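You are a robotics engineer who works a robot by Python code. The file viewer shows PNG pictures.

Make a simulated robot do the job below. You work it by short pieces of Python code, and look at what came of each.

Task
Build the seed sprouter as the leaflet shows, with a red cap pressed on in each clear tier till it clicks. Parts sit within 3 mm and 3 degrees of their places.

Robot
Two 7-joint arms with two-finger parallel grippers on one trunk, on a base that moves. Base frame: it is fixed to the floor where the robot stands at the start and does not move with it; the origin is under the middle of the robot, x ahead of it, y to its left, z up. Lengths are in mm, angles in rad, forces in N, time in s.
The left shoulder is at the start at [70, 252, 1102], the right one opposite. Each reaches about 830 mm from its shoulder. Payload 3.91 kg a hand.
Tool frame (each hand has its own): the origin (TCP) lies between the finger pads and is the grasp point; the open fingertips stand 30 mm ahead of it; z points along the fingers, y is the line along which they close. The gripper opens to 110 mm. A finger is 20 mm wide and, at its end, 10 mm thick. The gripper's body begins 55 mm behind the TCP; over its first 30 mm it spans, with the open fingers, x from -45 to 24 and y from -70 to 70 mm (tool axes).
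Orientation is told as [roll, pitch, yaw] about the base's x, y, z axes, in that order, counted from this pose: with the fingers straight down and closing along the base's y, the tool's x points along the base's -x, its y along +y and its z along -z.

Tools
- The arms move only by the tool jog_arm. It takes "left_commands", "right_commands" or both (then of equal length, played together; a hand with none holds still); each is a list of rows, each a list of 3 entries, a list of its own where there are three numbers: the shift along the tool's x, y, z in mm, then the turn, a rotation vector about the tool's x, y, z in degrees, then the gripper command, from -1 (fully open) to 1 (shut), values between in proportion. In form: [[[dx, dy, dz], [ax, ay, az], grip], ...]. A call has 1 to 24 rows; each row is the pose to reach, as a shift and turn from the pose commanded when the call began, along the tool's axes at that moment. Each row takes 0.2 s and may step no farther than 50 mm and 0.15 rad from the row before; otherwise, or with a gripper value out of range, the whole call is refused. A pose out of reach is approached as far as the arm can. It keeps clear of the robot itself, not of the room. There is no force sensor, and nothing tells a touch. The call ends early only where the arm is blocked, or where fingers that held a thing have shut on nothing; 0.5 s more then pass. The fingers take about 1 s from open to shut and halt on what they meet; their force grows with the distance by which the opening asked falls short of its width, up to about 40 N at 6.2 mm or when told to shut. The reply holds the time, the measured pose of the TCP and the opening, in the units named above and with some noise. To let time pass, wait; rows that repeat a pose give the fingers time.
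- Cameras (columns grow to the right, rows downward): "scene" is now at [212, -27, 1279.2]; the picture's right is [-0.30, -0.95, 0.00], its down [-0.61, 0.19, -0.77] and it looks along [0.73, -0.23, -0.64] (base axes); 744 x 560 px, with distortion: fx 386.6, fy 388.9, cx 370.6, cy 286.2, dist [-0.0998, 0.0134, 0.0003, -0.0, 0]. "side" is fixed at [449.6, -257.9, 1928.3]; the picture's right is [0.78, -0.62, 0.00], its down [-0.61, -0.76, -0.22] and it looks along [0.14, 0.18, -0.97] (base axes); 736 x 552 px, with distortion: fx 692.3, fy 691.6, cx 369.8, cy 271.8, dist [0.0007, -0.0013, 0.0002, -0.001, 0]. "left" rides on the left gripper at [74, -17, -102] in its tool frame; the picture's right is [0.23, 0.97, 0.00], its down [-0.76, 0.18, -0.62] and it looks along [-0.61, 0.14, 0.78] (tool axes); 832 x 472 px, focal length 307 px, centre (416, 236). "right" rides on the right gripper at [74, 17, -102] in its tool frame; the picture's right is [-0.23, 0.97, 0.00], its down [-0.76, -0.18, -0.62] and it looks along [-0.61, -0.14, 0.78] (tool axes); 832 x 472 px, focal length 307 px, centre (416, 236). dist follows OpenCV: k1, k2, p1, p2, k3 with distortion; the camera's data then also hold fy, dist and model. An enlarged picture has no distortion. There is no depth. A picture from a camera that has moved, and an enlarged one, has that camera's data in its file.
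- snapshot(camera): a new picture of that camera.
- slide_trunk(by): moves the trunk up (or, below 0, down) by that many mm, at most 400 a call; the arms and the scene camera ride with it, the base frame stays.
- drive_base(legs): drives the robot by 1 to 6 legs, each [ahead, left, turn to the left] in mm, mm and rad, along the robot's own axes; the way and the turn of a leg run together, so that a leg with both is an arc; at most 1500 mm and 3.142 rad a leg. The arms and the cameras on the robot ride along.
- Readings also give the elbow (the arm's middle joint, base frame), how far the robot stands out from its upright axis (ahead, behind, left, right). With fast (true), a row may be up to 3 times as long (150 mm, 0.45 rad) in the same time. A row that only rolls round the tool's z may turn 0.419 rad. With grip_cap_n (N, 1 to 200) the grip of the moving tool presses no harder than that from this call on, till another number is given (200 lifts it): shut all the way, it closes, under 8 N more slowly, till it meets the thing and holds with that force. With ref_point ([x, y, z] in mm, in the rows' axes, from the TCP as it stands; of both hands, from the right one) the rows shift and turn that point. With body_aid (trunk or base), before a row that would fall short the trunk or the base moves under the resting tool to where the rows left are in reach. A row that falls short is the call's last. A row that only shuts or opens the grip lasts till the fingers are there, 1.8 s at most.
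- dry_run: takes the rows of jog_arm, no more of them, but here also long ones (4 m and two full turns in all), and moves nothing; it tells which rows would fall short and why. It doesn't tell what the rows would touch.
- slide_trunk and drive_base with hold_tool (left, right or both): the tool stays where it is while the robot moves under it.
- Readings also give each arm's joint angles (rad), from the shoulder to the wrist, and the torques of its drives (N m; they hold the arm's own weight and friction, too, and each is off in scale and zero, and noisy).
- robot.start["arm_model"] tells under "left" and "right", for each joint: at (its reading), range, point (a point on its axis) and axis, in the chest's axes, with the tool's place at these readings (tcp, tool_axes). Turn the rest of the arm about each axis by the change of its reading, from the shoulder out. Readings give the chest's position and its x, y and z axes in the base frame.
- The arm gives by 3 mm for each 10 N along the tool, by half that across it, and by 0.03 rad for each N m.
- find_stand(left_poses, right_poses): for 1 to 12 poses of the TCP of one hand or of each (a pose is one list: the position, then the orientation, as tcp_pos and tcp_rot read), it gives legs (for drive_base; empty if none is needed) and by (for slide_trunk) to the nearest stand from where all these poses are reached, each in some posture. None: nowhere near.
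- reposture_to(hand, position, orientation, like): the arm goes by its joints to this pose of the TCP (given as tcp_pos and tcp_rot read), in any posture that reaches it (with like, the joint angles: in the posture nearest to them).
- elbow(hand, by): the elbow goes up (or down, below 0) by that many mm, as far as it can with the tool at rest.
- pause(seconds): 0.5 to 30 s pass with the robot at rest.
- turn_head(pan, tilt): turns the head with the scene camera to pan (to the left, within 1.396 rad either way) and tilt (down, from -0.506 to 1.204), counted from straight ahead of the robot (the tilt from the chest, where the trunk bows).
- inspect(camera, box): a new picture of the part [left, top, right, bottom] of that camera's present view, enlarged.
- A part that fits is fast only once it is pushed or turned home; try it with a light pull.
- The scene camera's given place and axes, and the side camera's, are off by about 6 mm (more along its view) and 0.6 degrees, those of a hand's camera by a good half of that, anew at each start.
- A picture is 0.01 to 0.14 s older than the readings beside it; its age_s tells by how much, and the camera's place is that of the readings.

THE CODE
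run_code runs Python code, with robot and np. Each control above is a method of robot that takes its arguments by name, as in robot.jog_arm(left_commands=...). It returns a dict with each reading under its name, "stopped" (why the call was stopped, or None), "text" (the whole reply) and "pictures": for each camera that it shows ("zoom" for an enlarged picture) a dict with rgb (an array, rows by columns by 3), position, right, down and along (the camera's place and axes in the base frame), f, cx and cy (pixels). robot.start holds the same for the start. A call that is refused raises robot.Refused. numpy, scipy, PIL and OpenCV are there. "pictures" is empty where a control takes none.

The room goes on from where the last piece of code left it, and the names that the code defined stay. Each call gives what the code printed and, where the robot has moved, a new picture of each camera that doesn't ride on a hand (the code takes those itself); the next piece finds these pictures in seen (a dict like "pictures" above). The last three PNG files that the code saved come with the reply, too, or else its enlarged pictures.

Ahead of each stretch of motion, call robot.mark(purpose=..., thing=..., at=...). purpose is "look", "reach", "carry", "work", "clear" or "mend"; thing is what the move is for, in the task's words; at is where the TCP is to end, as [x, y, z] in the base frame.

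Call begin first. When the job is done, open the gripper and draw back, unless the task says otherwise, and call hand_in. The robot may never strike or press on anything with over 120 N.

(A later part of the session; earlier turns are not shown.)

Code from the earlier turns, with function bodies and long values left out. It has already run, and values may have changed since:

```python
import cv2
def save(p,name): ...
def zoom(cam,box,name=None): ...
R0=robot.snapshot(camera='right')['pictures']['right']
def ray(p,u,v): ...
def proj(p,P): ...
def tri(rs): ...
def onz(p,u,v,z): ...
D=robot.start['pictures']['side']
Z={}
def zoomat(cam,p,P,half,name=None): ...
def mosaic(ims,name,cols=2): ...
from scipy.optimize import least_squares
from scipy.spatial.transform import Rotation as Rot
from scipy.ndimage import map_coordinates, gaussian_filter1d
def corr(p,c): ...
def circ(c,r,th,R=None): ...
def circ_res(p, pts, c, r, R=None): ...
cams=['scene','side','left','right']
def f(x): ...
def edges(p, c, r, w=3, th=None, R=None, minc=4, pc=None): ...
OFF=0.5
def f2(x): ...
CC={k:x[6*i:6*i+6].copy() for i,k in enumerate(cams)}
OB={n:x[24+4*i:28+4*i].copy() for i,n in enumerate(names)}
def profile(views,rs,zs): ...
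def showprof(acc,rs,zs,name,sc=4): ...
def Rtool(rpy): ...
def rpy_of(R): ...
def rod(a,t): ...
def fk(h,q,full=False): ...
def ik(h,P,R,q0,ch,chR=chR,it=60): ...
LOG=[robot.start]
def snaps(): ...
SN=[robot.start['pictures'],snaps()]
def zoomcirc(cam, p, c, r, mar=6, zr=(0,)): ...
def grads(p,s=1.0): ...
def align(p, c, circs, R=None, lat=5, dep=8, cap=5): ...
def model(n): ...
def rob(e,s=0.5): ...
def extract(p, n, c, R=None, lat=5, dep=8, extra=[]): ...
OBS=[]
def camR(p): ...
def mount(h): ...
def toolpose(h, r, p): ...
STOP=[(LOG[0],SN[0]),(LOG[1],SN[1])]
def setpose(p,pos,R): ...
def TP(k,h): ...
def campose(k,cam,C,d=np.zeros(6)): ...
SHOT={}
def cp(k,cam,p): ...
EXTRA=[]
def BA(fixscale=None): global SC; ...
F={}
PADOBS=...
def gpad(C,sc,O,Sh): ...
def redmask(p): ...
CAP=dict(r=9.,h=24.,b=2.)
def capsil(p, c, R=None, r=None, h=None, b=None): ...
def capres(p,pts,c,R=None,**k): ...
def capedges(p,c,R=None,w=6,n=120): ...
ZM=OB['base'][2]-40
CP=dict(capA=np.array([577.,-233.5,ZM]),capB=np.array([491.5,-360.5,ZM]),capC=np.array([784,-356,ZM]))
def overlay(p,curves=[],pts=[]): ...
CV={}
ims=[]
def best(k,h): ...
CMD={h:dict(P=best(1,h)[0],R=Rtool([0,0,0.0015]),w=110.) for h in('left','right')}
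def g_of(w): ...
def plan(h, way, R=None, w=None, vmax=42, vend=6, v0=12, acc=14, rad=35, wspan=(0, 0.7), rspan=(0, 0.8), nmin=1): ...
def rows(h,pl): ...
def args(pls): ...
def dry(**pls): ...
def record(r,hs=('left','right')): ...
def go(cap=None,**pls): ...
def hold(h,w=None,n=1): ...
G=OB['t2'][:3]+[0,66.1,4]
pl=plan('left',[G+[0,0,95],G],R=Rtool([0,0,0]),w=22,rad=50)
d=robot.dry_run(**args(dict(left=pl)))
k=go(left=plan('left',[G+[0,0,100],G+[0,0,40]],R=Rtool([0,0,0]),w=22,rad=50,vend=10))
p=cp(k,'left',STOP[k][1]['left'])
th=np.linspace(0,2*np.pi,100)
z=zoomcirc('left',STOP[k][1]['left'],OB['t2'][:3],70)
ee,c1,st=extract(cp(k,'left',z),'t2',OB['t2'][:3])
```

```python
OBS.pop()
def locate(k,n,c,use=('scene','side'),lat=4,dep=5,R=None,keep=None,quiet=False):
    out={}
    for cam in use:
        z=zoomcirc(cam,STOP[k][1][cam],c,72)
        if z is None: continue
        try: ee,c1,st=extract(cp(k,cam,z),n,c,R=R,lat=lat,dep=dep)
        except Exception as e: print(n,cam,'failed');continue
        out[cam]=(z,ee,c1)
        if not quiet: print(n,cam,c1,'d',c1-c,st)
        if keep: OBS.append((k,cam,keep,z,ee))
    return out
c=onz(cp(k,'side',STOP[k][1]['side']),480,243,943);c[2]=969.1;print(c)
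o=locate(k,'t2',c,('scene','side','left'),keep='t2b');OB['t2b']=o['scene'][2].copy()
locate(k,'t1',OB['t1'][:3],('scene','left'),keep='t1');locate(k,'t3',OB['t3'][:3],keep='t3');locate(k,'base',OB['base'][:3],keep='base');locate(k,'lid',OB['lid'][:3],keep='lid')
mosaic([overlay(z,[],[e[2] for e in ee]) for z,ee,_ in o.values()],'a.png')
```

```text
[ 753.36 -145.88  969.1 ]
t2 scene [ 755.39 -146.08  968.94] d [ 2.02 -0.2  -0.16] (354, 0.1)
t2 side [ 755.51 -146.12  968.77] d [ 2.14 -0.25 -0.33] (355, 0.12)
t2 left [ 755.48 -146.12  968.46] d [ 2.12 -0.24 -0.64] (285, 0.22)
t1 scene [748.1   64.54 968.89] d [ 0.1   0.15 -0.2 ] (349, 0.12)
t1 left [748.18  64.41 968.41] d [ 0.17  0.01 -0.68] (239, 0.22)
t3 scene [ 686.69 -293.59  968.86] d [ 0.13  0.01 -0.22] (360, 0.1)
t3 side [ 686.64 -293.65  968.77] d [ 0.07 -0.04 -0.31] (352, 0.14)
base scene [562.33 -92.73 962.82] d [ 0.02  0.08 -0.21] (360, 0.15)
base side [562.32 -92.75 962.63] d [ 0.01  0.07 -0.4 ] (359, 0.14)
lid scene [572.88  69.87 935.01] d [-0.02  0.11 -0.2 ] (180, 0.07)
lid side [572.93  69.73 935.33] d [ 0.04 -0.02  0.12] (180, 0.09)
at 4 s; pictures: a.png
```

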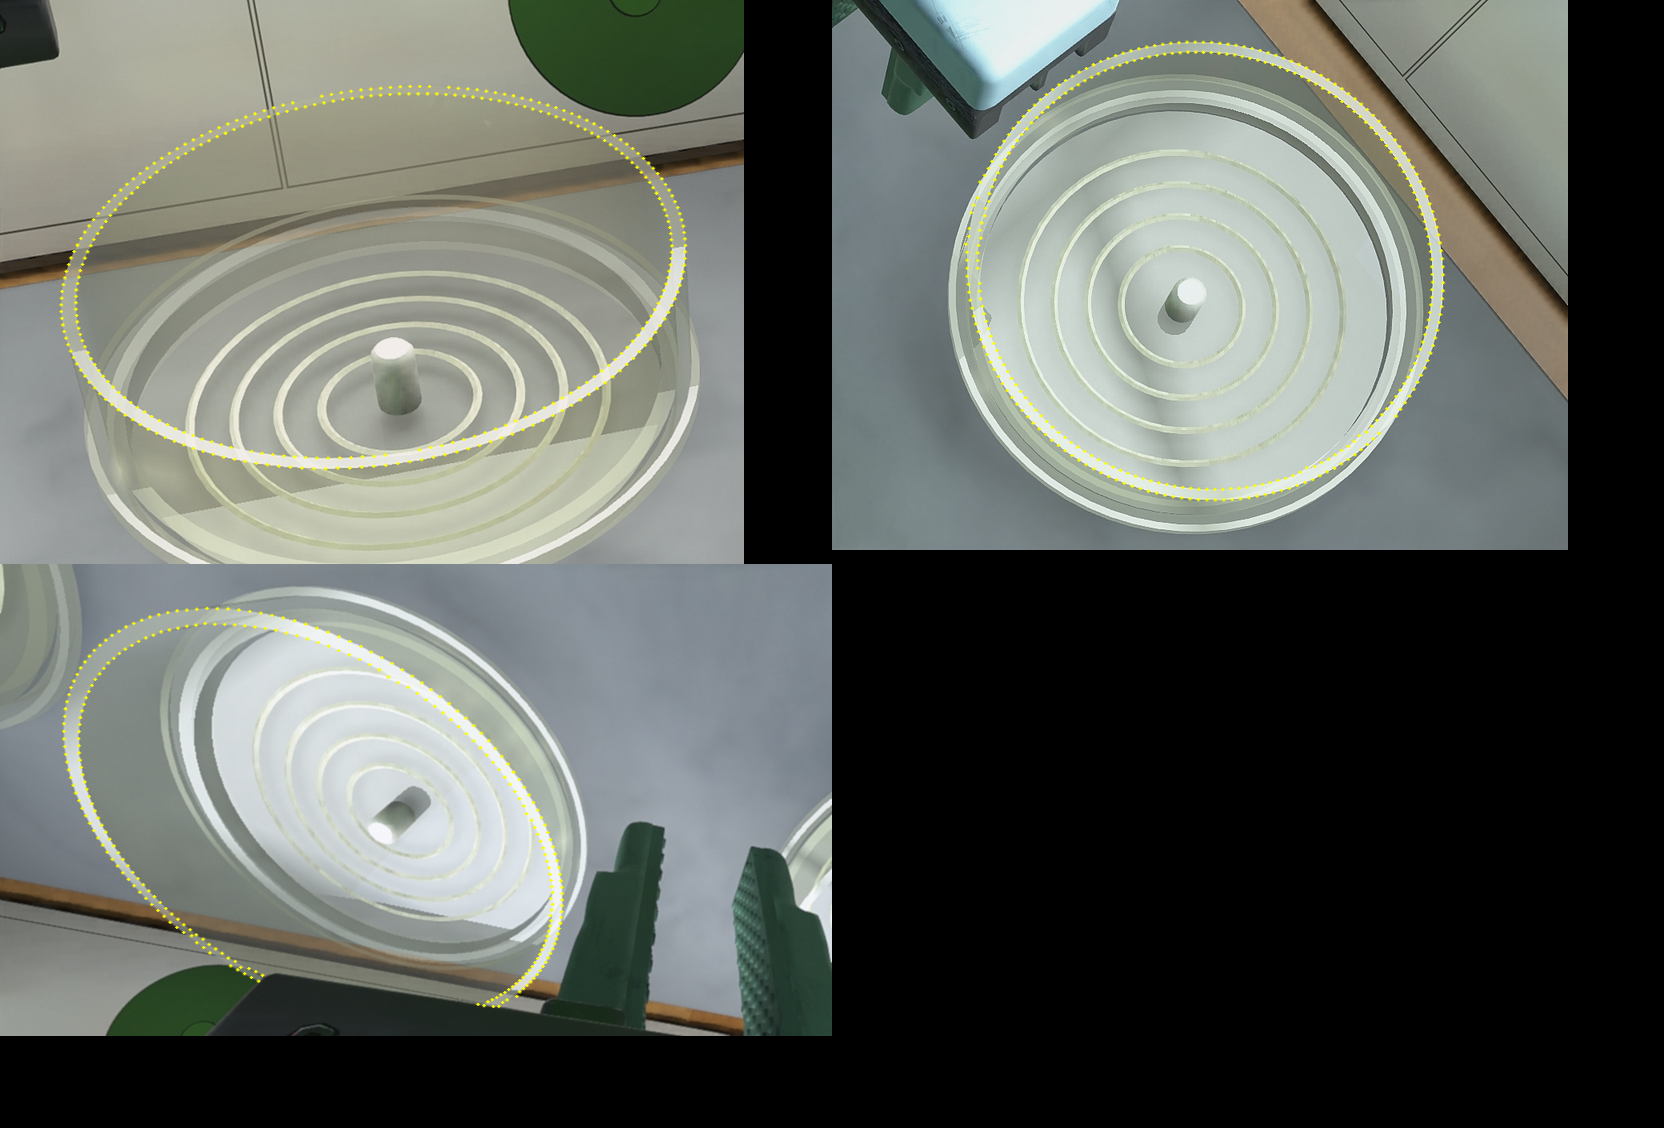

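```python
BA(1.0)
def rebase(h,k,rot=False):
    # take the measured pose as the place that the present command stands for
    P,R=best(k,h);CMD[h]['P']=P.copy()
    if rot: CMD[h]['R']=R.copy()
rebase('left',k)
psi=np.radians(10);Rg=Rtool([0,0,psi]);G=OB['t2b'][:3]+66.1*Rg[:,1]+[0,0,4];print(G)
pl=plan('left',[G+[0,0,52],G],R=Rg,w=22,rad=16,vmax=20,vend=5,rspan=(0,.6))
d=robot.dry_run(**args(dict(left=pl)));print(len(pl),d['text'])
if 'every row is in reach' in d['text']:
    robot.mark(purpose='reach',thing='first clear tier',at=G.round(1).tolist())
    k=go(left=pl)
    save(STOP[k][1]['left'],'a.png')
    o=locate(k,'t2',OB['t2b'][:3],('scene','side','left'))
    P,R=TP(k,'left');print('tier in tool',R.T@(o['left'][2]-P))
```

```text
scene [ 1.65 -4.58 -6.    0.41 -0.43  0.27] +- [0.36 0.43 0.43 0.02 0.04 0.03]
side [-0.51 -1.06 -8.2   0.22  0.24 -0.32] +- [0.66 0.63 0.55 0.03 0.04 0.04]
left [-0.34  1.05  4.08 -0.07  0.2   0.11] +- [0.12 0.27 0.36 0.04 0.04 0.04]
right [-4.47  0.87  2.29 -0.04 -0.02  0.07] +- [0.16 0.29 0.36 0.05 0.05 0.04]
scale 0.9999 0.0003 cost 118.75504685485578
base [562.3  -92.8  962.86] +- [0.27 0.25 0.48]
lid [572.91  69.79 935.02] +- [0.3  0.26 0.49]
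pad [ 9.67 55.81 30.03] +- [0.05 0.07 0.39]
t1 [748.03  64.42 968.92] +- [0.3  0.3  0.49]
t2 [ 720.29 -104.52  968.92] +- [0.28 0.28 0.48]
t2b [ 755.42 -146.16  968.88] +- [0.29 0.29 0.49]
t3 [ 686.59 -293.62  968.9 ] +- [0.32 0.28 0.49]
(0, 'left') [ 0.18  0.2  -0.01  0.02 -0.   -0.04]
(0, 'right') [ 0.2  -0.14  0.04  0.   -0.01 -0.01]
(0, 'scene') [ 0.01  0.04 -0.06  0.   -0.    0.  ]
(1, 'left') [ 0.05  0.84 -0.34  0.   -0.01  0.02]
(1, 'right') [-0.38 -0.86 -0.25 -0.01  0.01  0.02]
(1, 'scene') [-0.03 -0.03  0.03 -0.    0.    0.  ]
(2, 'left') [-0.06 -0.02  0.44  0.01  0.01  0.01]
(2, 'scene') [ 0.02 -0.03  0.06  0.   -0.   -0.  ]
[743.94 -81.06 972.88]
6 every row is in reach
stop 3 t 6.0 stopped: None chest [178.6, -88.6, 1112.0]
  left [745.71 -80.57 974.7 ] deg [-0.21  0.18  9.99] minus cmd [1.77 0.49 1.83] w 22.5 
    q [2.238, 0.009, -1.651, 0.888, -1.4, 1.604, -2.093] tau [19.7, 0.39, 4.56, 0.53, -0.2, -0.18, 0.2]
t2 scene [ 755.4  -146.07  968.89] d [-0.02  0.09  0.02] (333, 0.1)
t2 side [ 755.45 -146.11  968.85] d [ 0.03  0.05 -0.02] (294, 0.14)
t2 left [ 756.58 -146.14  969.54] d [1.15 0.02 0.66] (192, 0.26)
tier in tool [  0.67 -66.44   5.41]
at 6 s; pictures: scene, side, a.png
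```

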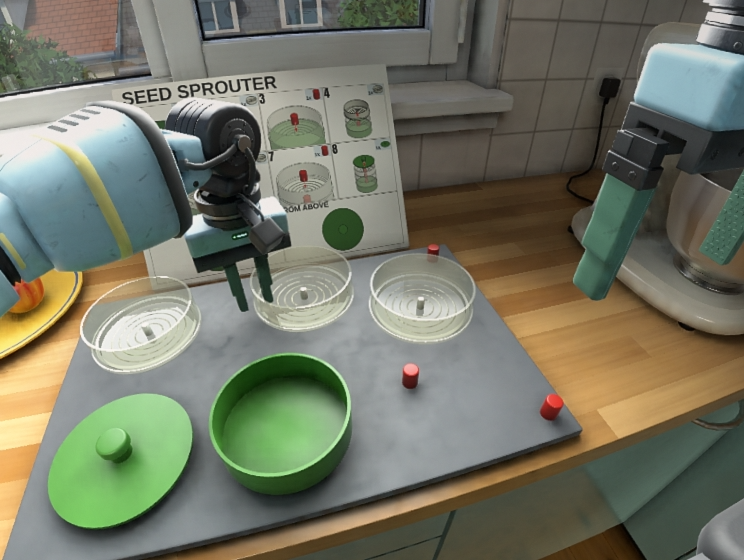

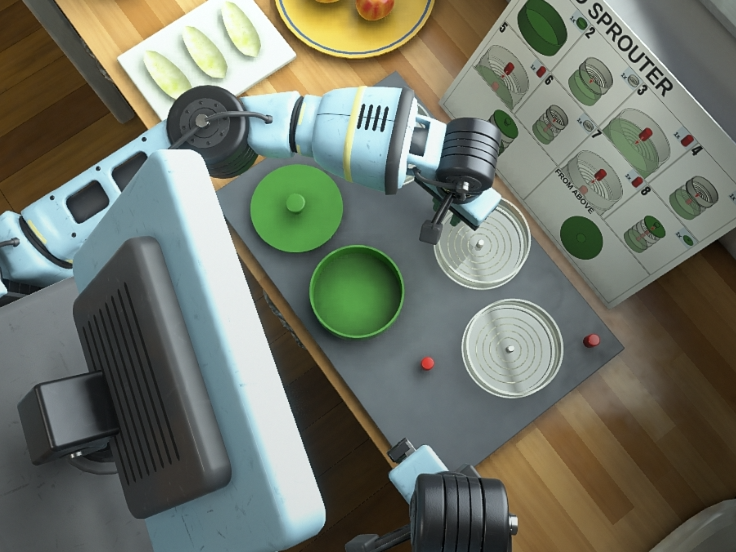

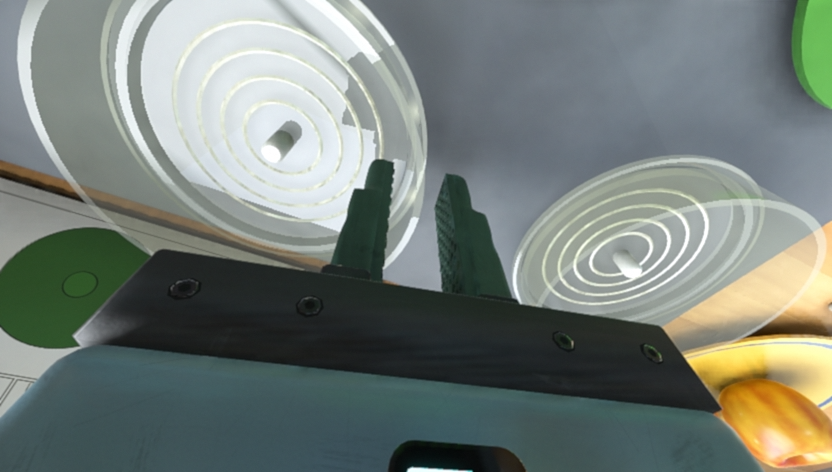

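```python
k=go(left=hold('left',w=0))
FULL=[(68,0),(65,0),(70,-34),(61,-34)]
def pose6(k,n,c,use=('scene','side'),R=None,lat=4,dep=5,show=None):
    # centre and tilt of a tier or the lid from several cameras
    o=locate(k,n,c,use,lat,dep,R,quiet=True)
    R=np.eye(3) if R is None else R
    c=np.median([v[2] for v in o.values()],0) if 'scene' not in o else o['scene'][2]
    x=np.r_[c,np.degrees(Rot.from_matrix(R).as_rotvec()[:2])]
    Rx=lambda x:Rot.from_rotvec(np.radians([x[3],x[4],0])).as_matrix()
    PP={cam:cp(k,cam,v[0]) for cam,v in o.items()};EE={cam:v[1] for cam,v in o.items()}
    for it in range(3):
        fr=lambda x:np.concatenate([circ_res(PP[cam],pts,x[:3]+Rx(x)@[0,0,dz],r,Rx(x)) for cam in o for r,dz,pts in EE[cam] if len(pts)])
        s=least_squares(fr,x,loss='cauchy',f_scale=.5);x=s.x
        if it<2: EE={cam:[(r,dz,edges(PP[cam],x[:3]+Rx(x)@[0,0,dz],r,w=2.5,R=Rx(x),minc=3)) for r,dz in model(n)] for cam in o}
    print(n,use,'centre',x[:3],'tilt deg',x[3:],'n',len(s.fun),'med',np.median(np.abs(s.fun)).round(2))
    if show: mosaic([overlay(PP[cam],[],[e[2] for e in EE[cam]]) for cam in o],show)
    return x[:3],Rx(x)
c,Rt=pose6(k,'t2',OB['t2b'][:3],show='a.png')
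c2,Rt2=pose6(k,'t2',c,('left',));P,R=TP(k,'left');print(R.T@(c2-P))
```

```text
stop 4 t 6.6 stopped: None chest [178.6, -88.7, 1112.0]
  left [745.66 -80.68 974.71] deg [-0.13  0.18  9.93] minus cmd [1.72 0.38 1.83] w 2.2 
    q [2.238, 0.007, -1.651, 0.887, -1.4, 1.604, -2.093] tau [20.05, 0.58, 4.75, 0.35, -0.23, -0.09, 0.21]
t2 ('scene', 'side') centre [ 757.09 -145.47  968.82] tilt deg [-0.01  0.01] n 614 med 0.13
t2 ('left',) centre [ 758.21 -145.5   969.56] tilt deg [ 0.06 -0.14] n 171 med 0.26
[ -1.2  -66.     5.29]
at 7 s; pictures: scene, side, a.png
```

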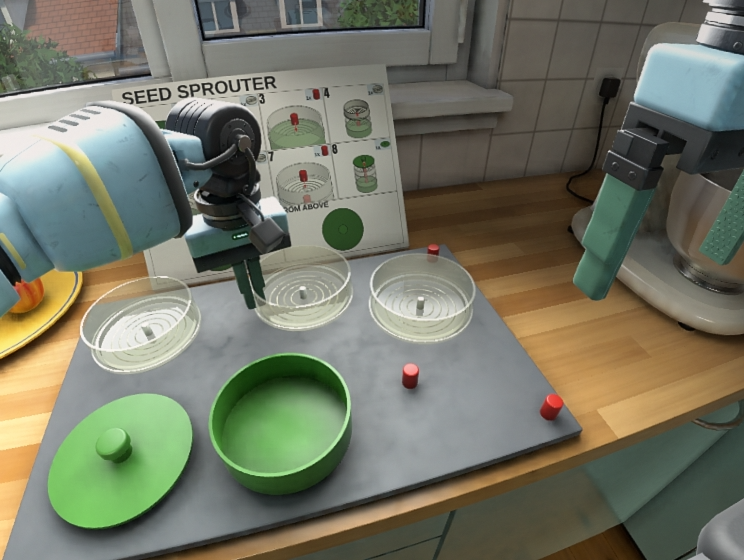

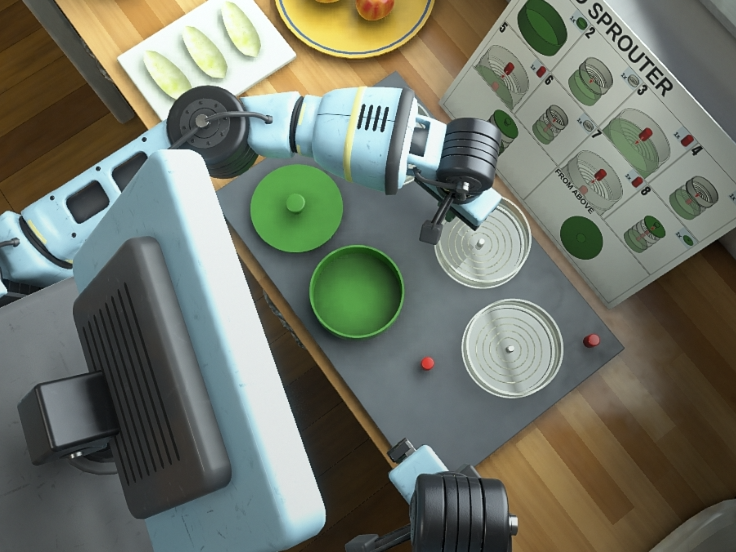

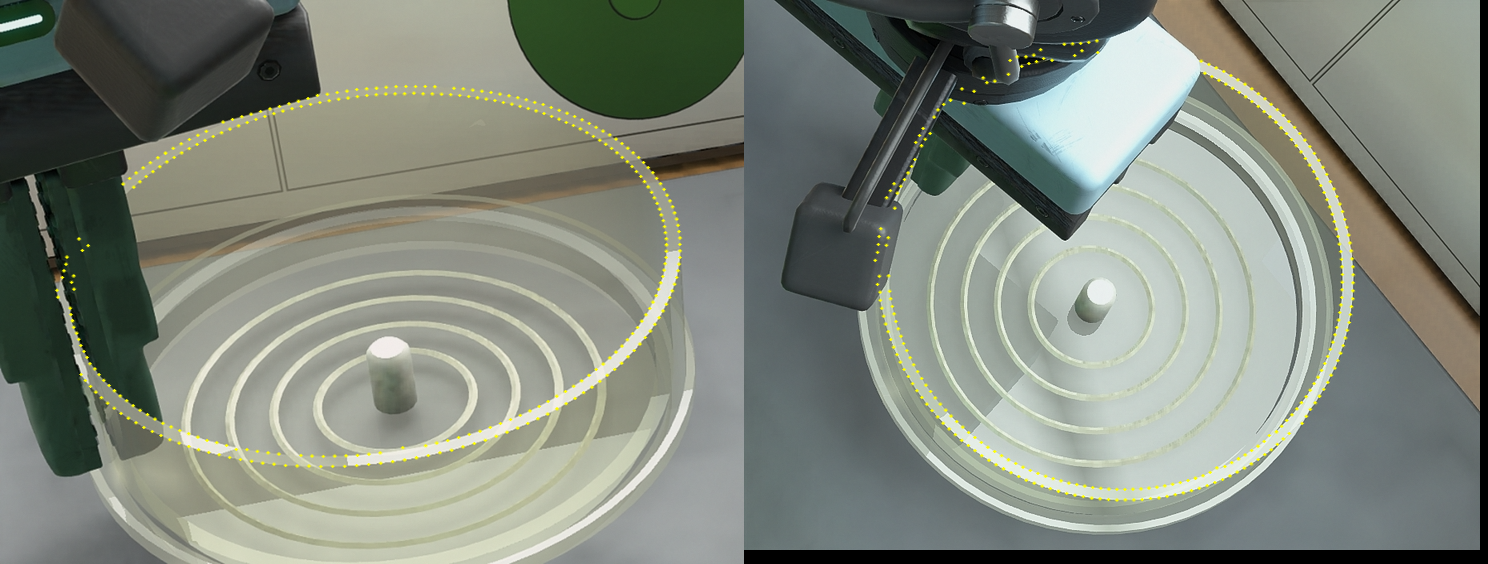

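```python
inh=np.array([-1.2,-66.0,5.3])
CMD['left']['P']=c-CMD['left']['R']@inh
B=OB['base'][:3].copy()
Rp=Rtool([0,0,np.radians(-8)]);T=B+[0,0,38+8+7]-Rp@inh
P=CMD['left']['P']
robot.mark(purpose='carry',thing='first clear tier onto the green base',at=(T-[0,0,15]).round(1).tolist())
k=go(left=plan('left',[[P[0]-5,P[1],T[2]+20],T+[0,0,20],T],R=Rp,rad=[40,22],v0=8,vmax=36,vend=5,rspan=(.15,.85)))
c,Rt=pose6(k,'t2',B+[0,0,53],show='a.png')
c2,Rt2=pose6(k,'t2',c,('left',),R=Rt);P,R=TP(k,'left');print(R.T@(c2-P))
o=locate(k,'base',B)
print('spigot foot minus base centre',c+Rt@[0,0,-46]-B)
```

```text
stop 5 t 9.0 stopped: None chest [179.6, -89.1, 1112.0]
  left [ 569.1   -28.35 1022.16] deg [ 0.08 -0.08 -7.57] minus cmd [-1.2  -1.07  1.01] w 2.4 
    q [2.365, 0.421, -1.564, 1.855, -1.295, 1.614, -1.834] tau [14.84, 0.61, 6.78, -0.56, -0.1, -0.24, 0.18]
t2 ('scene', 'side') centre [ 561.49  -93.52 1015.35] tilt deg [ 0.19 -0.33] n 617 med 0.14
t2 ('left',) centre [ 562.08  -93.98 1016.58] tilt deg [ 0.23 -0.37] n 178 med 0.2
[ -1.69 -66.     5.5 ]
base scene [562.32 -92.76 962.84] d [ 0.03  0.05 -0.01] (311, 0.19)
base side [560.95 -91.63 953.06] d [-1.35  1.18 -9.79] (244, 0.98)
spigot foot minus base centre [-0.54 -0.56  6.5 ]
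at 9 s; pictures: scene, side, a.png
```

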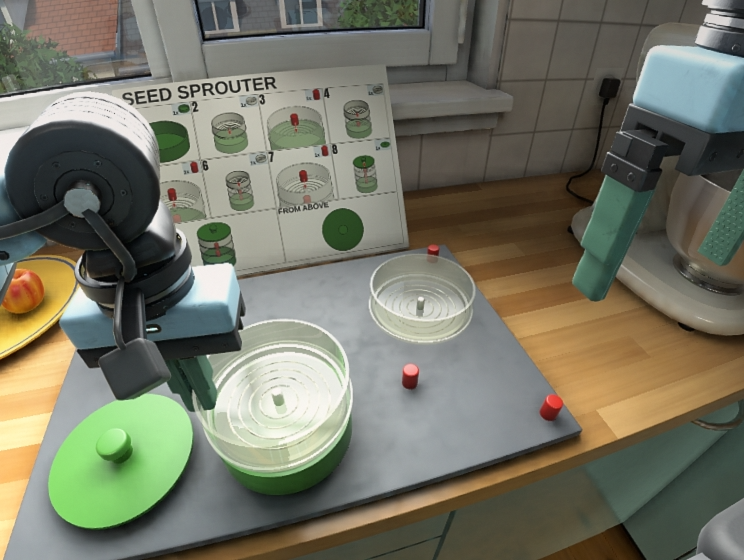

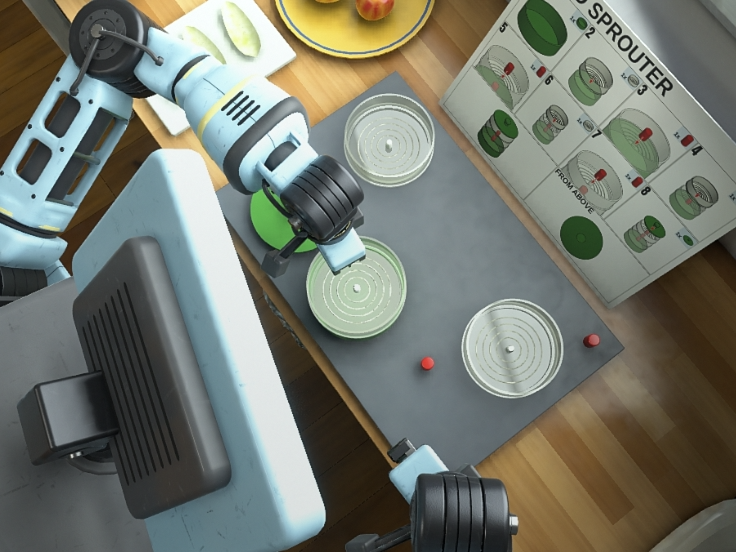

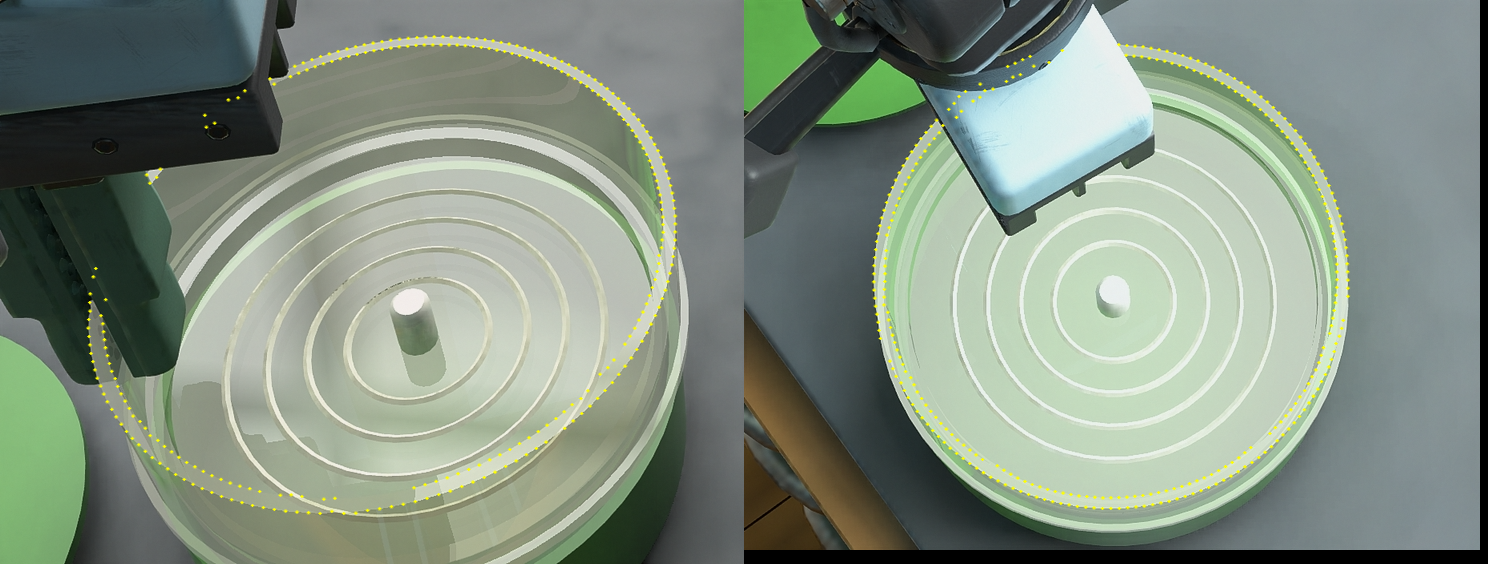

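```python
def steps(h,ds,w=None):
    c=CMD[h];return [(c['P']+np.array(d,float),c['R'],c['w'] if w is None else w) for d in ds]
k=go(left=steps('left',[[.6,.6,-3],[.65,.6,-7],[.65,.6,-11],[.65,.6,-14],[.65,.6,-15.2]]))
c,Rt=pose6(k,'t2',B+[0,0,38],show='a.png');print(c-B)
o=locate(k,'base',B,('scene',),lat=1.5,dep=1)
```

```text
stop 6 t 10.3 stopped: None chest [179.5, -89.1, 1112.1]
  left [ 569.69  -27.48 1006.5 ] deg [-0.11 -0.1  -7.6 ] minus cmd [-1.25 -0.8   0.54] w 2.4 
    q [2.339, 0.426, -1.576, 1.868, -1.323, 1.595, -1.833] tau [14.95, 0.56, 6.86, 0.17, -0.19, -0.23, 0.27]
t2 ('scene', 'side') centre [ 562.47  -92.79 1001.13] tilt deg [ 0.03 -0.26] n 624 med 0.16
[ 0.17  0.01 38.27]
base scene [562.36 -92.71 962.72] d [ 0.06  0.1  -0.14] (255, 0.34)
at 10 s; pictures: scene, side, a.png
```

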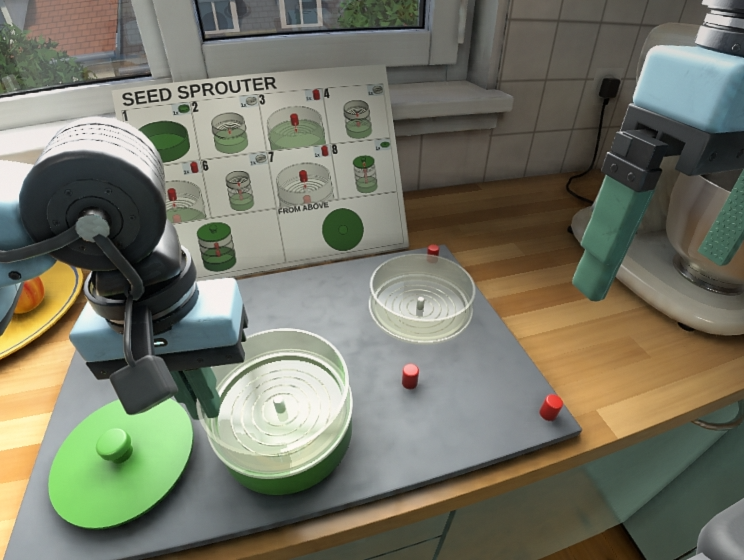

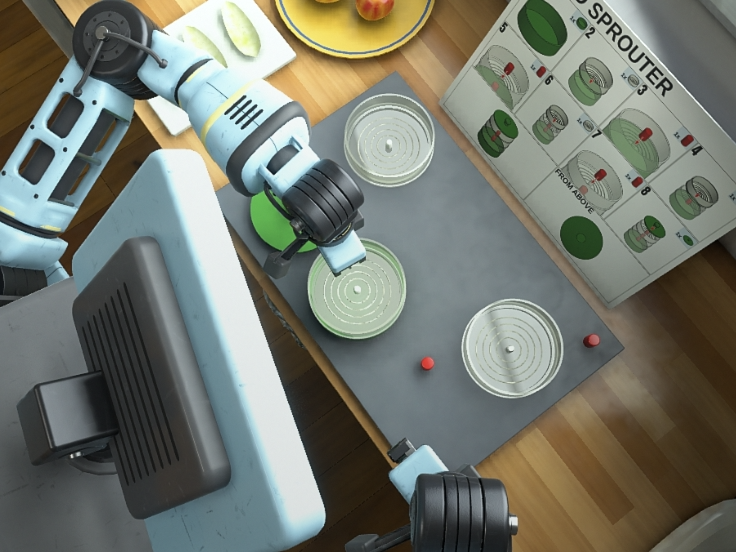

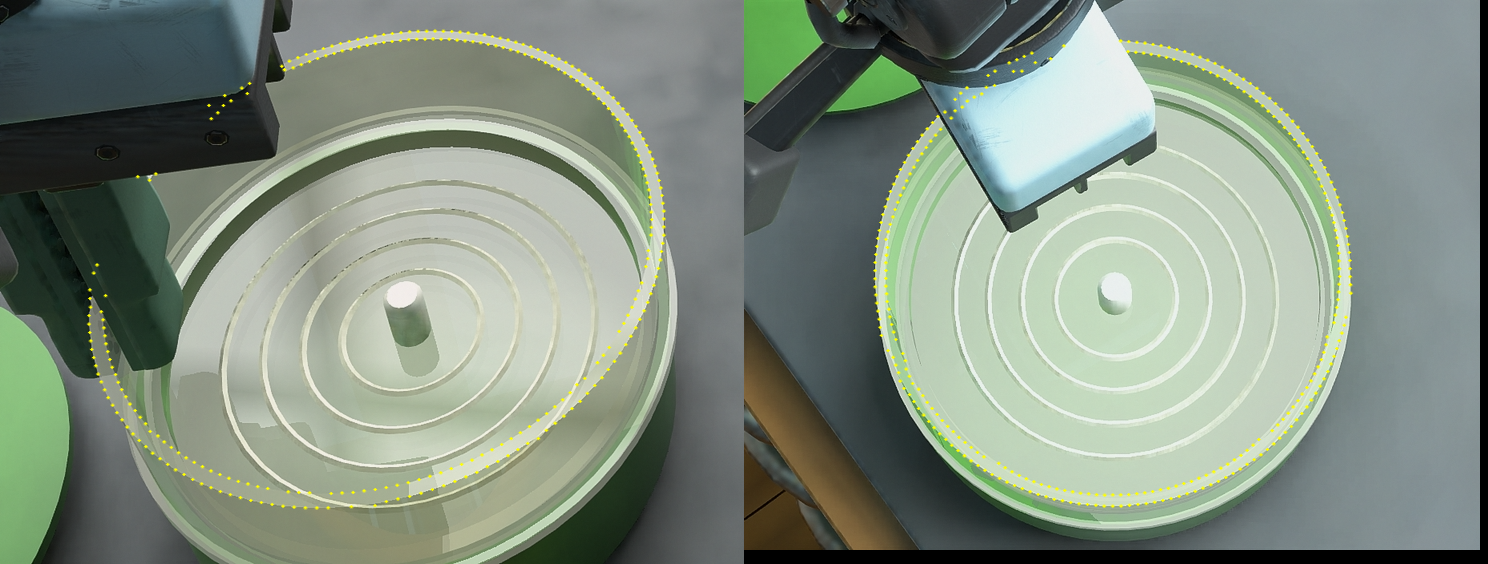

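```python
CMD['left']['P']=c-CMD['left']['R']@inh
robot.mark(purpose='clear',thing='first clear tier',at=(CMD['left']['P']+[0,0,50]).round(1).tolist())
k=go(left=hold('left',w=22))
P=CMD['left']['P'];Rg=Rtool([0,0,0]);G=OB['t1'][:3]+66.1*Rg[:,1]+[0,0,4.5]
robot.mark(purpose='reach',thing='second clear tier',at=G.round(1).tolist())
k=go(left=plan('left',[P+[0,0,62],G+[0,0,80],G+[0,0,42]],R=Rg,rad=[32,30],v0=10,vend=8,rspan=(.25,.9)))
c,Rt=pose6(k,'t2',B+[0,0,38],show='a.png');print(c-B);S1=c.copy()
o=locate(k,'t1',OB['t1'][:3],('scene','side','left'))
# right arm: study the change of posture
ch=np.array(LOG[-1]['chest position']);chR=np.array(LOG[-1]['chest axes']).T
q0=np.array(LOG[-1]['right_joint angles'])
for tgt,yaw in(([578,-236,1090],25),([560,-290,1130],25),([493,-362,1100],10)):
  for seed in([2.3,.6,-1.7,2,1.75,-1.5,1.3],[2.3,.6,-1.7,2,-1.4,1.5,-1.8],[2.8,.8,-2.0,2,1.75,-1.5,1.3]):
    q,e,m,el=ik('right',tgt,Rtool([0,0,np.radians(yaw)]),seed,ch,chR)
    print(tgt,q,round(e,1),m.min().round(2),el)
    print('   ',[(ch+chR@fk('right',q0+(q-q0)*t)[0]).round().tolist() for t in(.2,.4,.6,.8)])
```

```text
stop 7 t 10.9 stopped: None chest [179.4, -89.1, 1112.1]
  left [ 569.18  -27.96 1006.33] deg [-0.12 -0.   -7.94] minus cmd [-1.29 -0.69 -0.09] w 22.2 
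    q [2.337, 0.424, -1.576, 1.866, -1.323, 1.597, -1.838] tau [15.14, -0.13, 6.37, -0.04, -0.22, -0.15, 0.3]
stop 8 t 13.4 stopped: None chest [180.4, -90.2, 1111.5]
  left [ 747.9   130.11 1015.3 ] deg [ 0.11 -0.12  0.02] minus cmd [-0.12 -0.41 -0.12] w 22.2 
    q [2.29, 0.517, -1.599, 1.206, -1.433, 1.698, -2.447] tau [18.47, -0.42, 5.75, 1.31, -0.18, -0.2, 0.17]
t2 ('scene', 'side') centre [ 562.39  -92.72 1000.78] tilt deg [0.01 0.01] n 700 med 0.16
[ 0.09  0.08 37.92]
t1 scene [748.05  64.53 968.8 ] d [ 0.02  0.12 -0.12] (338, 0.1)
t1 side [748.09  64.54 968.75] d [ 0.06  0.12 -0.17] (333, 0.12)
t1 left [748.69  63.77 969.32] d [ 0.66 -0.64  0.4 ] (253, 0.29)
[578, -236, 1090] [ 2.57  0.63 -1.62  1.85  2.01 -1.69  0.8 ] 0.0 0.32 [ 453.28 -514.28 1231.9 ]
    [[468.0, -461.0, 1161.0], [492.0, -478.0, 1113.0], [540.0, -408.0, 1083.0], [567.0, -303.0, 1082.0]]
[578, -236, 1090] [ 2.56  0.63 -1.61  1.85 -1.14  1.69 -2.34] 0.0 0.32 [ 453.68 -514.37 1230.99]
    [[604.0, -492.0, 1245.0], [643.0, -529.0, 1322.0], [616.0, -380.0, 1330.0], [546.0, -207.0, 1206.0]]
[578, -236, 1090] [ 2.58  0.63 -1.63  1.85  2.01 -1.68  0.8 ] 0.0 0.33 [ 452.21 -514.17 1234.12]
    [[468.0, -461.0, 1161.0], [493.0, -478.0, 1113.0], [540.0, -407.0, 1083.0], [567.0, -302.0, 1082.0]]
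[560, -290, 1130] [ 2.65  0.77 -1.6   1.88  2.07 -1.79  0.73] 0.0 0.22 [ 418.43 -552.27 1239.53]
    [[460.0, -460.0, 1168.0], [475.0, -485.0, 1129.0], [516.0, -433.0, 1103.0], [547.0, -348.0, 1109.0]]
[560, -290, 1130] [ 2.64  0.77 -1.59  1.88 -1.07  1.79 -2.41] 0.0 0.21 [ 419.1  -552.34 1238.35]
    [[600.0, -485.0, 1258.0], [621.0, -525.0, 1352.0], [580.0, -394.0, 1358.0], [523.0, -247.0, 1230.0]]
[560, -290, 1130] [ 2.65  0.77 -1.6   1.88  2.08 -1.79  0.73] 0.0 0.22 [ 418.12 -552.26 1240.04]
    [[460.0, -460.0, 1168.0], [475.0, -485.0, 1129.0], [517.0, -433.0, 1103.0], [547.0, -347.0, 1109.0]]
[493, -362, 1100] [ 2.62  1.08 -1.53  2.18  2.08 -1.84  1.  ] 0.0 0.17 [ 355.46 -621.69 1195.45]
    [[446.0, -451.0, 1164.0], [440.0, -481.0, 1126.0], [460.0, -452.0, 1095.0], [482.0, -399.0, 1089.0]]
[493, -362, 1100] [ 2.62  1.08 -1.53  2.18 -1.06  1.84 -2.14] 0.0 0.17 [ 355.44 -621.73 1195.37]
    [[590.0, -463.0, 1254.0], [590.0, -481.0, 1354.0], [517.0, -372.0, 1344.0], [455.0, -285.0, 1199.0]]
[493, -362, 1100] [ 2.62  1.08 -1.53  2.18  2.08 -1.83  1.  ] 0.0 0.17 [ 355.17 -621.7  1195.9 ]
    [[446.0, -451.0, 1164.0], [440.0, -481.0, 1126.0], [460.0, -452.0, 1095.0], [482.0, -399.0, 1089.0]]
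at 13 s; pictures: scene, side, a.png
```

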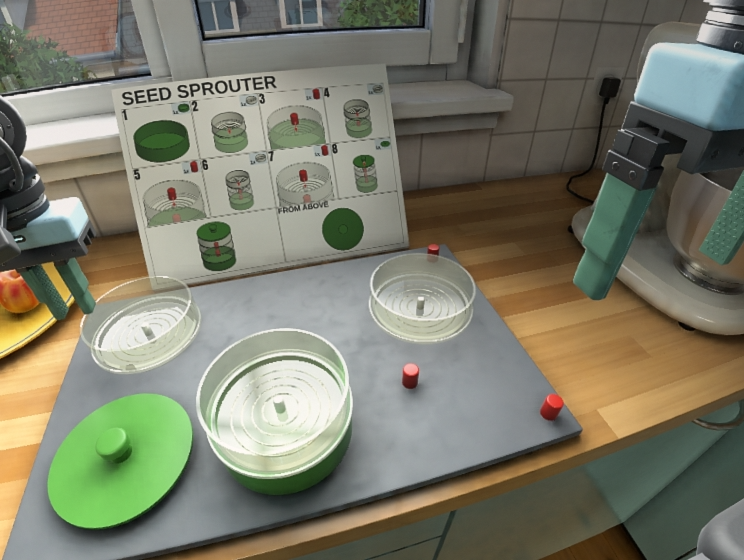

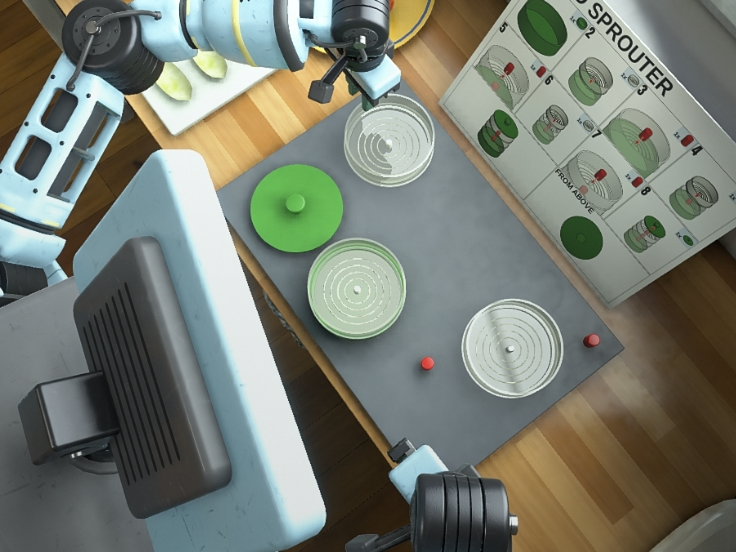

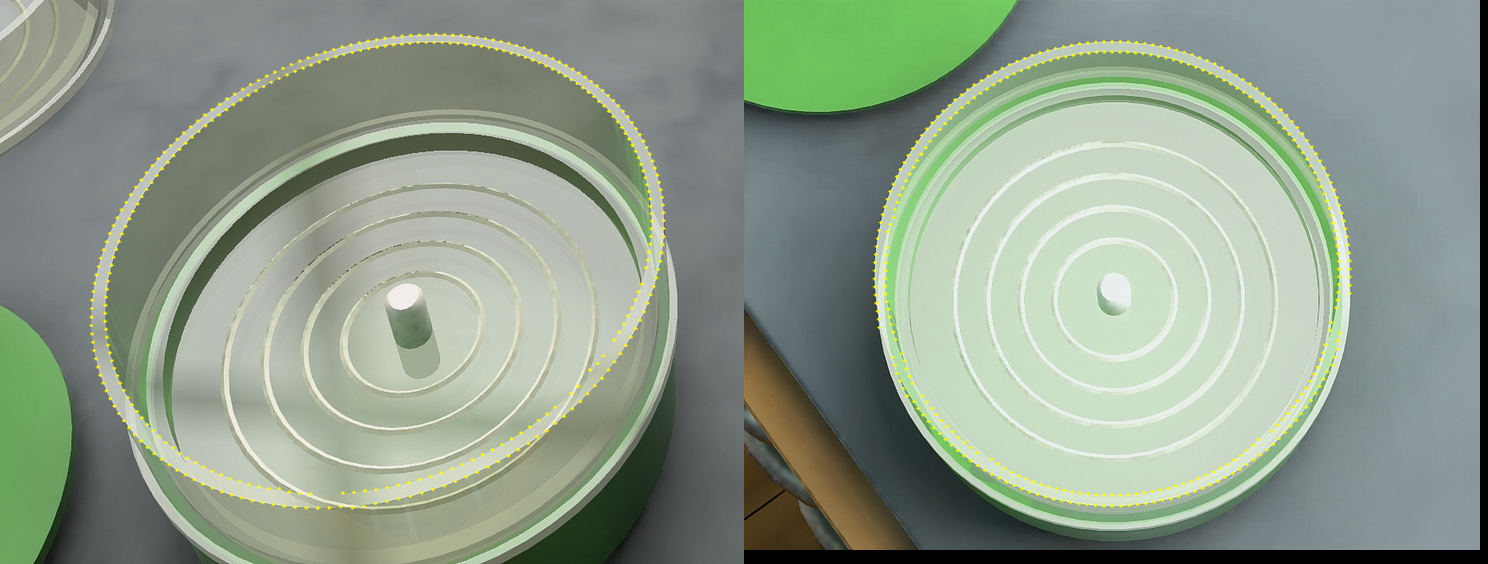

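```python
def findcap(k,c,use=('scene','side'),R=None,fixz=True,ws=(14,6,3),show=None,half=70):
    V=[cp(k,cam,zoomat(cam,cp(k,cam,STOP[k][1][cam]),np.array(c)+[0,0,12],half)) for cam in use];c=np.array(c,float);z0=c[2]
    for w in ws:
        ee=[capedges(p,c,R,w=w) for p in V]
        s=least_squares(lambda x:np.concatenate([capres(p,e,x,R) for p,e in zip(V,ee) if len(e)]+[[(x[2]-z0)*(30 if fixz else 0.01)]]),c,loss='soft_l1' if w>5 else 'cauchy',f_scale=.7);c=s.x
    print('cap',use,c,[len(e) for e in ee],np.median(np.abs(s.fun)).round(2))
    if show: mosaic([overlay(p,[capsil(p,c,R)[0]],[e]) for p,e in zip(V,ee)],show)
    return c
ca=findcap(k,CP['capA'])
Rc_=Rtool([0,0,np.radians(-15)])
pl=[(ca+[0,0,140],Rc_,40),(ca+[0,0,37],Rc_,40),(ca+[0,0,140],Rc_,40),(S1+[0,0,60],Rc_,40),(S1+[0,0,-8],Rc_,40)]
print(robot.dry_run(**args(dict(right=pl)))['text'])
tgt=[578.6,-236,1075];q,e,m,el=ik('right',tgt,Rc_,[2.3,.6,-1.7,2,1.75,-1.5,1.3],ch,chR);print(q,e,m,el)
for t in np.linspace(0,1,11):
    P,R,pts,_=fk('right',q0+(q-q0)*t,True);print((ch+chR@P).round(),(chR@R[:,2]),(ch+chR@pts[3]).round())
```

```text
cap ('scene', 'side') [ 578.64 -235.66  922.6 ] [120, 113] 0.19
right hand would fall short: row 4, 5 (row 4: joint 2 at its end (1 is at the shoulder); short by 118.0 mm and 0.0 rad; another posture of the arm reaches the last pose; with body_aid the robot looks for a place from which the rows are in reach)
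[ 2.54  0.64 -1.63  1.88  1.98 -1.66  1.51] 1.3923737144427707e-13 [0.42 1.04 0.93 0.64 0.88 0.35 1.49] [ 455.32 -516.18 1225.2 ]
[ 467. -358. 1165.] [-0.  0. -1.] [ 245. -572. 1339.]
[ 468. -418. 1171.] [ 0.08  0.13 -0.99] [ 203. -613. 1298.]
[ 468. -461. 1159.] [ 0.13  0.27 -0.95] [ 181. -644. 1244.]
[ 476. -481. 1135.] [ 0.15  0.41 -0.9 ] [ 183. -665. 1186.]
[ 493. -477. 1108.] [ 0.14  0.52 -0.84] [ 207. -675. 1135.]
[ 517. -451. 1087.] [ 0.08  0.59 -0.8 ] [ 250. -672. 1099.]
[ 540. -406. 1075.] [ 0.   0.6 -0.8] [ 303. -659. 1083.]
[ 557. -354. 1071.] [-0.07  0.55 -0.83] [ 359. -635. 1090.]
[ 567. -302. 1071.] [-0.11  0.43 -0.9 ] [ 408. -602. 1120.]
[ 572. -260. 1072.] [-0.09  0.24 -0.97] [ 441. -562. 1167.]
[ 579. -236. 1075.] [ 0.  0. -1.] [ 455. -516. 1225.]
at 13 s; pictures: scene, side, 177_zoom.png, 178_zoom.png
```

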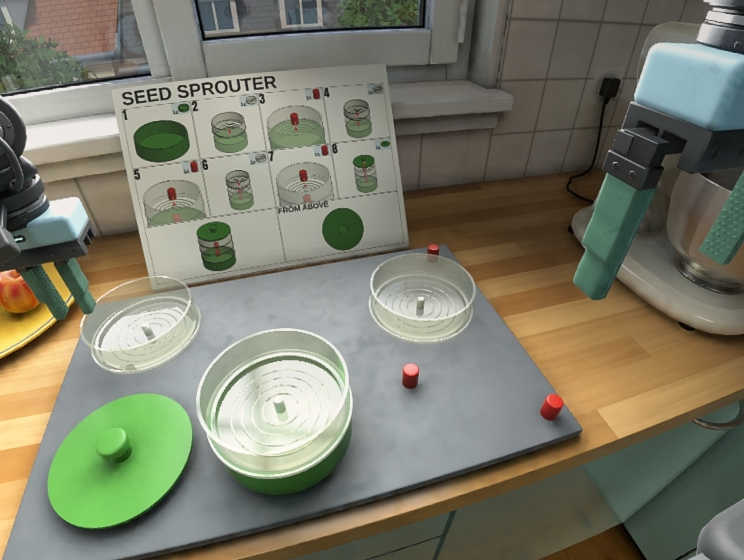

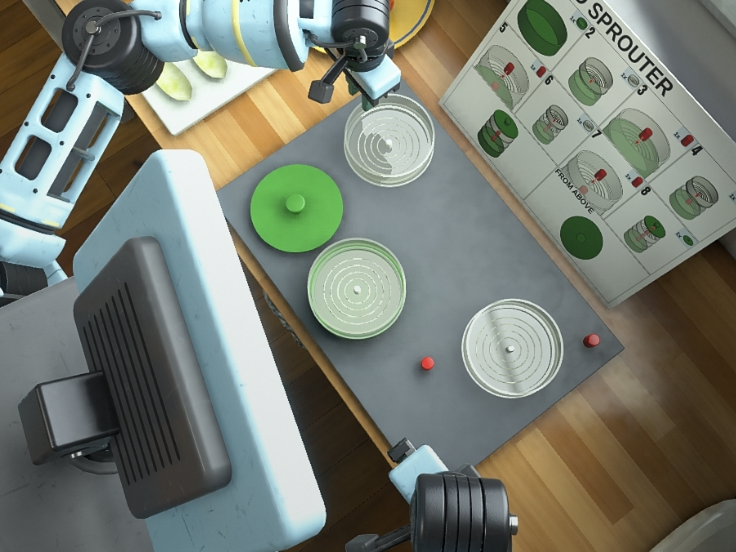

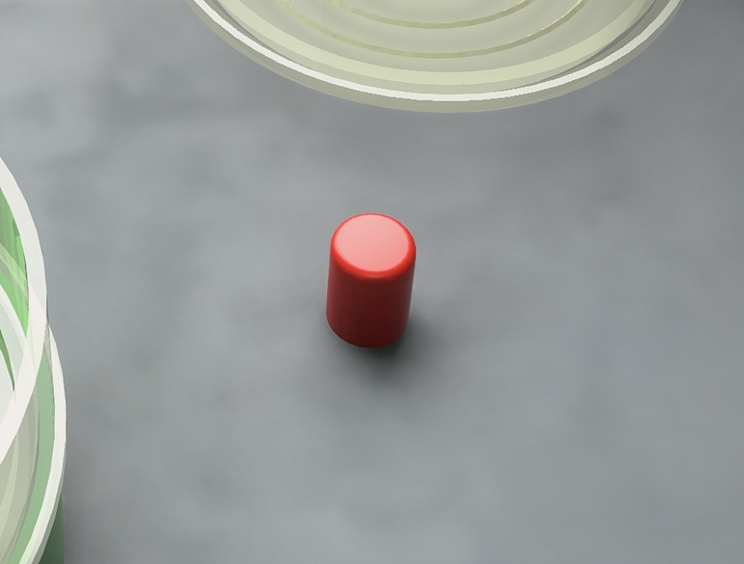

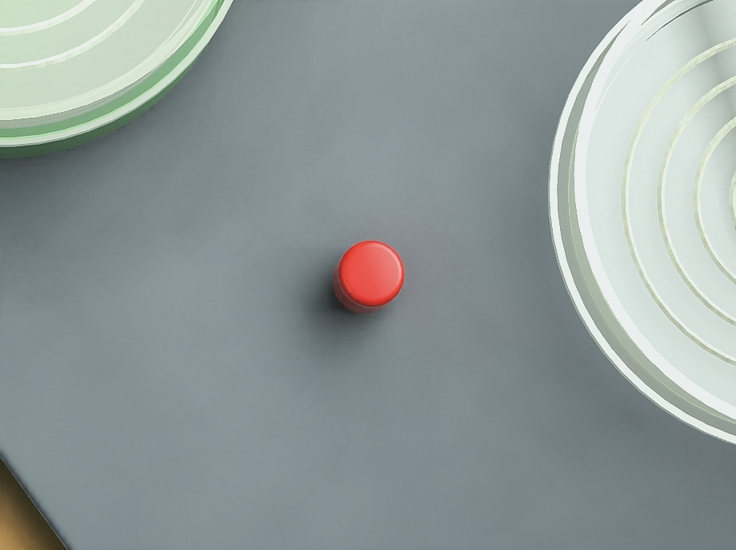

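```python
Sk=cp(k,'scene',STOP[k][1]['scene']);Rk=cp(k,'right',STOP[k][1]['right']);R0c=cp(0,'right',R0);Dk=cp(k,'side',STOP[k][1]['side'])
print([onz(Sk,*uv,915).round() for uv in[(572,225),(640,312),(720,333)]])
print([onz(Rk,*uv,930).round() for uv in[(80,215),(160,182),(245,230)]])
print('bowl rim',tri([ray(Sk,720,178),ray(Rk,120,305)]), [onz(Dk,*uv,z).round() for uv in[(660,548),(736,500)] for z in(950,1100,1250)])
save(Rk,'a.png')
```

```text
[array([ 819., -667.,  915.]), array([ 589., -600.,  915.]), array([ 516., -683.,  915.])]
[array([ 518., -832.,  930.]), array([ 500., -692.,  930.]), array([ 590., -632.,  930.])]
bowl rim (array([ 512.82, -525.17, 1154.84]), [27.19, 27.19]) [array([ 666., -620.,  950.]), array([ 633., -565., 1100.]), array([ 600., -510., 1250.]), array([ 790., -640.,  950.]), array([ 739., -582., 1100.]), array([ 687., -524., 1250.])]
at 13 s; pictures: a.png
```

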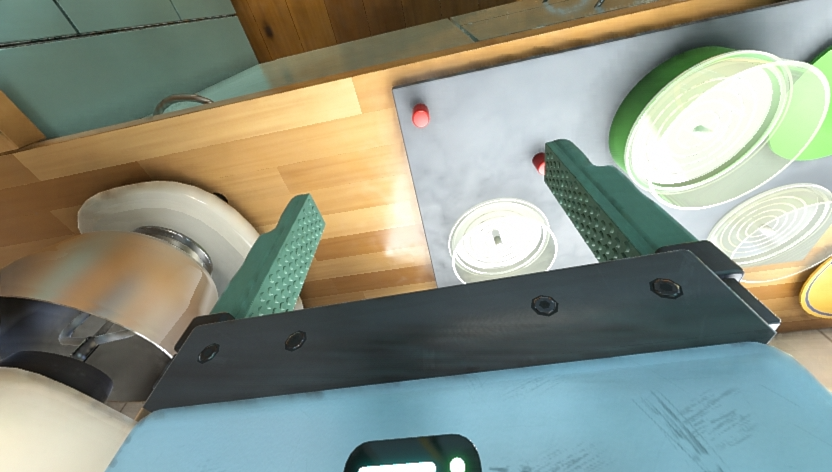

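```python
print('beater',tri([ray(R0c,107,412),ray(Rk,83,350)]),tri([ray(R0c,120,402),ray(Rk,100,338)]))
# does any arm point come into the mixer's outline as seen from the hand camera, the scene camera or the side camera?
for x_ in(520,560,600,650):
    for y_ in(-600,-640,-680,-720):
        print(x_,y_,'side',proj(Dk,[x_,y_,1220])[0].round(),'right0',proj(R0c,[x_,y_,1160])[0].round(),'right',proj(Rk,[x_,y_,1160])[0].round())
```

```text
beater (array([ 598.89, -754.43, 1091.12]), [3.42, 3.42]) (array([ 594.65, -737.69, 1081.86]), [3.53, 3.53])
520 -600 side [651. 679.] right0 [120. 438.] right [ 73. 355.]
520 -640 side [681. 717.] right0 [ 85. 441.] right [ 24. 363.]
520 -680 side [711. 755.] right0 [ 52. 445.] right [-23. 370.]
520 -720 side [742. 794.] right0 [ 19. 448.] right [-68. 376.]
560 -600 side [682. 650.] right0 [152. 452.] right [123. 384.]
560 -640 side [712. 687.] right0 [119. 455.] right [ 78. 390.]
560 -680 side [742. 724.] right0 [ 88. 458.] right [ 35. 396.]
560 -720 side [773. 763.] right0 [ 57. 461.] right [ -6. 401.]
600 -600 side [712. 622.] right0 [180. 464.] right [164. 408.]
600 -640 side [742. 658.] right0 [149. 467.] right [122. 412.]
600 -680 side [772. 695.] right0 [119. 469.] right [ 82. 417.]
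600 -720 side [803. 732.] right0 [ 90. 472.] right [ 43. 421.]
650 -600 side [749. 586.] right0 [209. 477.] right [204. 431.]
650 -640 side [779. 622.] right0 [180. 479.] right [166. 435.]
650 -680 side [809. 658.] right0 [152. 481.] right [129. 438.]
650 -720 side [840. 695.] right0 [125. 483.] right [ 94. 442.]
at 13 s; pictures: none, as the robot has not moved
```

```python
robot.mark(purpose='reach',thing='first red cap',at=(ca+[0,0,36]).round(1).tolist())
r=robot.reposture_to(hand='right',position=tgt,orientation=[0,0,float(np.radians(-15))],like=q.tolist())
CMD['right']=dict(P=np.array(tgt,float),R=Rc_.copy(),w=110.)
k=record(r)
save(STOP[k][1]['right'],'a.png')
ca=findcap(k,ca,('scene',));cr=findcap(k,ca,('right',),show='b.png')
o=locate(k,'t3',OB['t3'][:3],('scene','right'),keep='t3')
```

```text
stop 9 t 23.3 stopped: None chest [180.3, -90.2, 1111.1]
  left [ 747.81  129.82 1015.54] deg [ 0.07 -0.13  0.01] minus cmd [-0.22 -0.7   0.12] w 22.2 
    q [2.293, 0.515, -1.604, 1.204, -1.429, 1.696, -2.449] tau [19.01, -0.74, 6.19, 0.96, -0.23, -0.08, 0.26]
  right [ 578.45 -235.98 1074.53] deg [ -0.11  -0.18 -15.09] minus cmd [-0.15  0.02 -0.47] w 109.9 
    q [2.503, 0.642, -1.583, 1.873, 1.957, -1.696, 1.517] tau [18.83, -1.33, 4.38, -1.31, -0.03, 0.01, 0.1]
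cap ('scene',) [ 578.7  -235.71  922.6 ] [120] 0.24
cap ('right',) [ 578.36 -235.4   922.59] [119] 0.22
t3 scene [ 686.64 -293.62  968.79] d [ 0.06  0.   -0.11] (357, 0.11)
t3 right [ 686.17 -293.56  968.87] d [-0.42  0.06 -0.03] (246, 0.15)
at 23 s; pictures: scene, side, a.png, b.png
```

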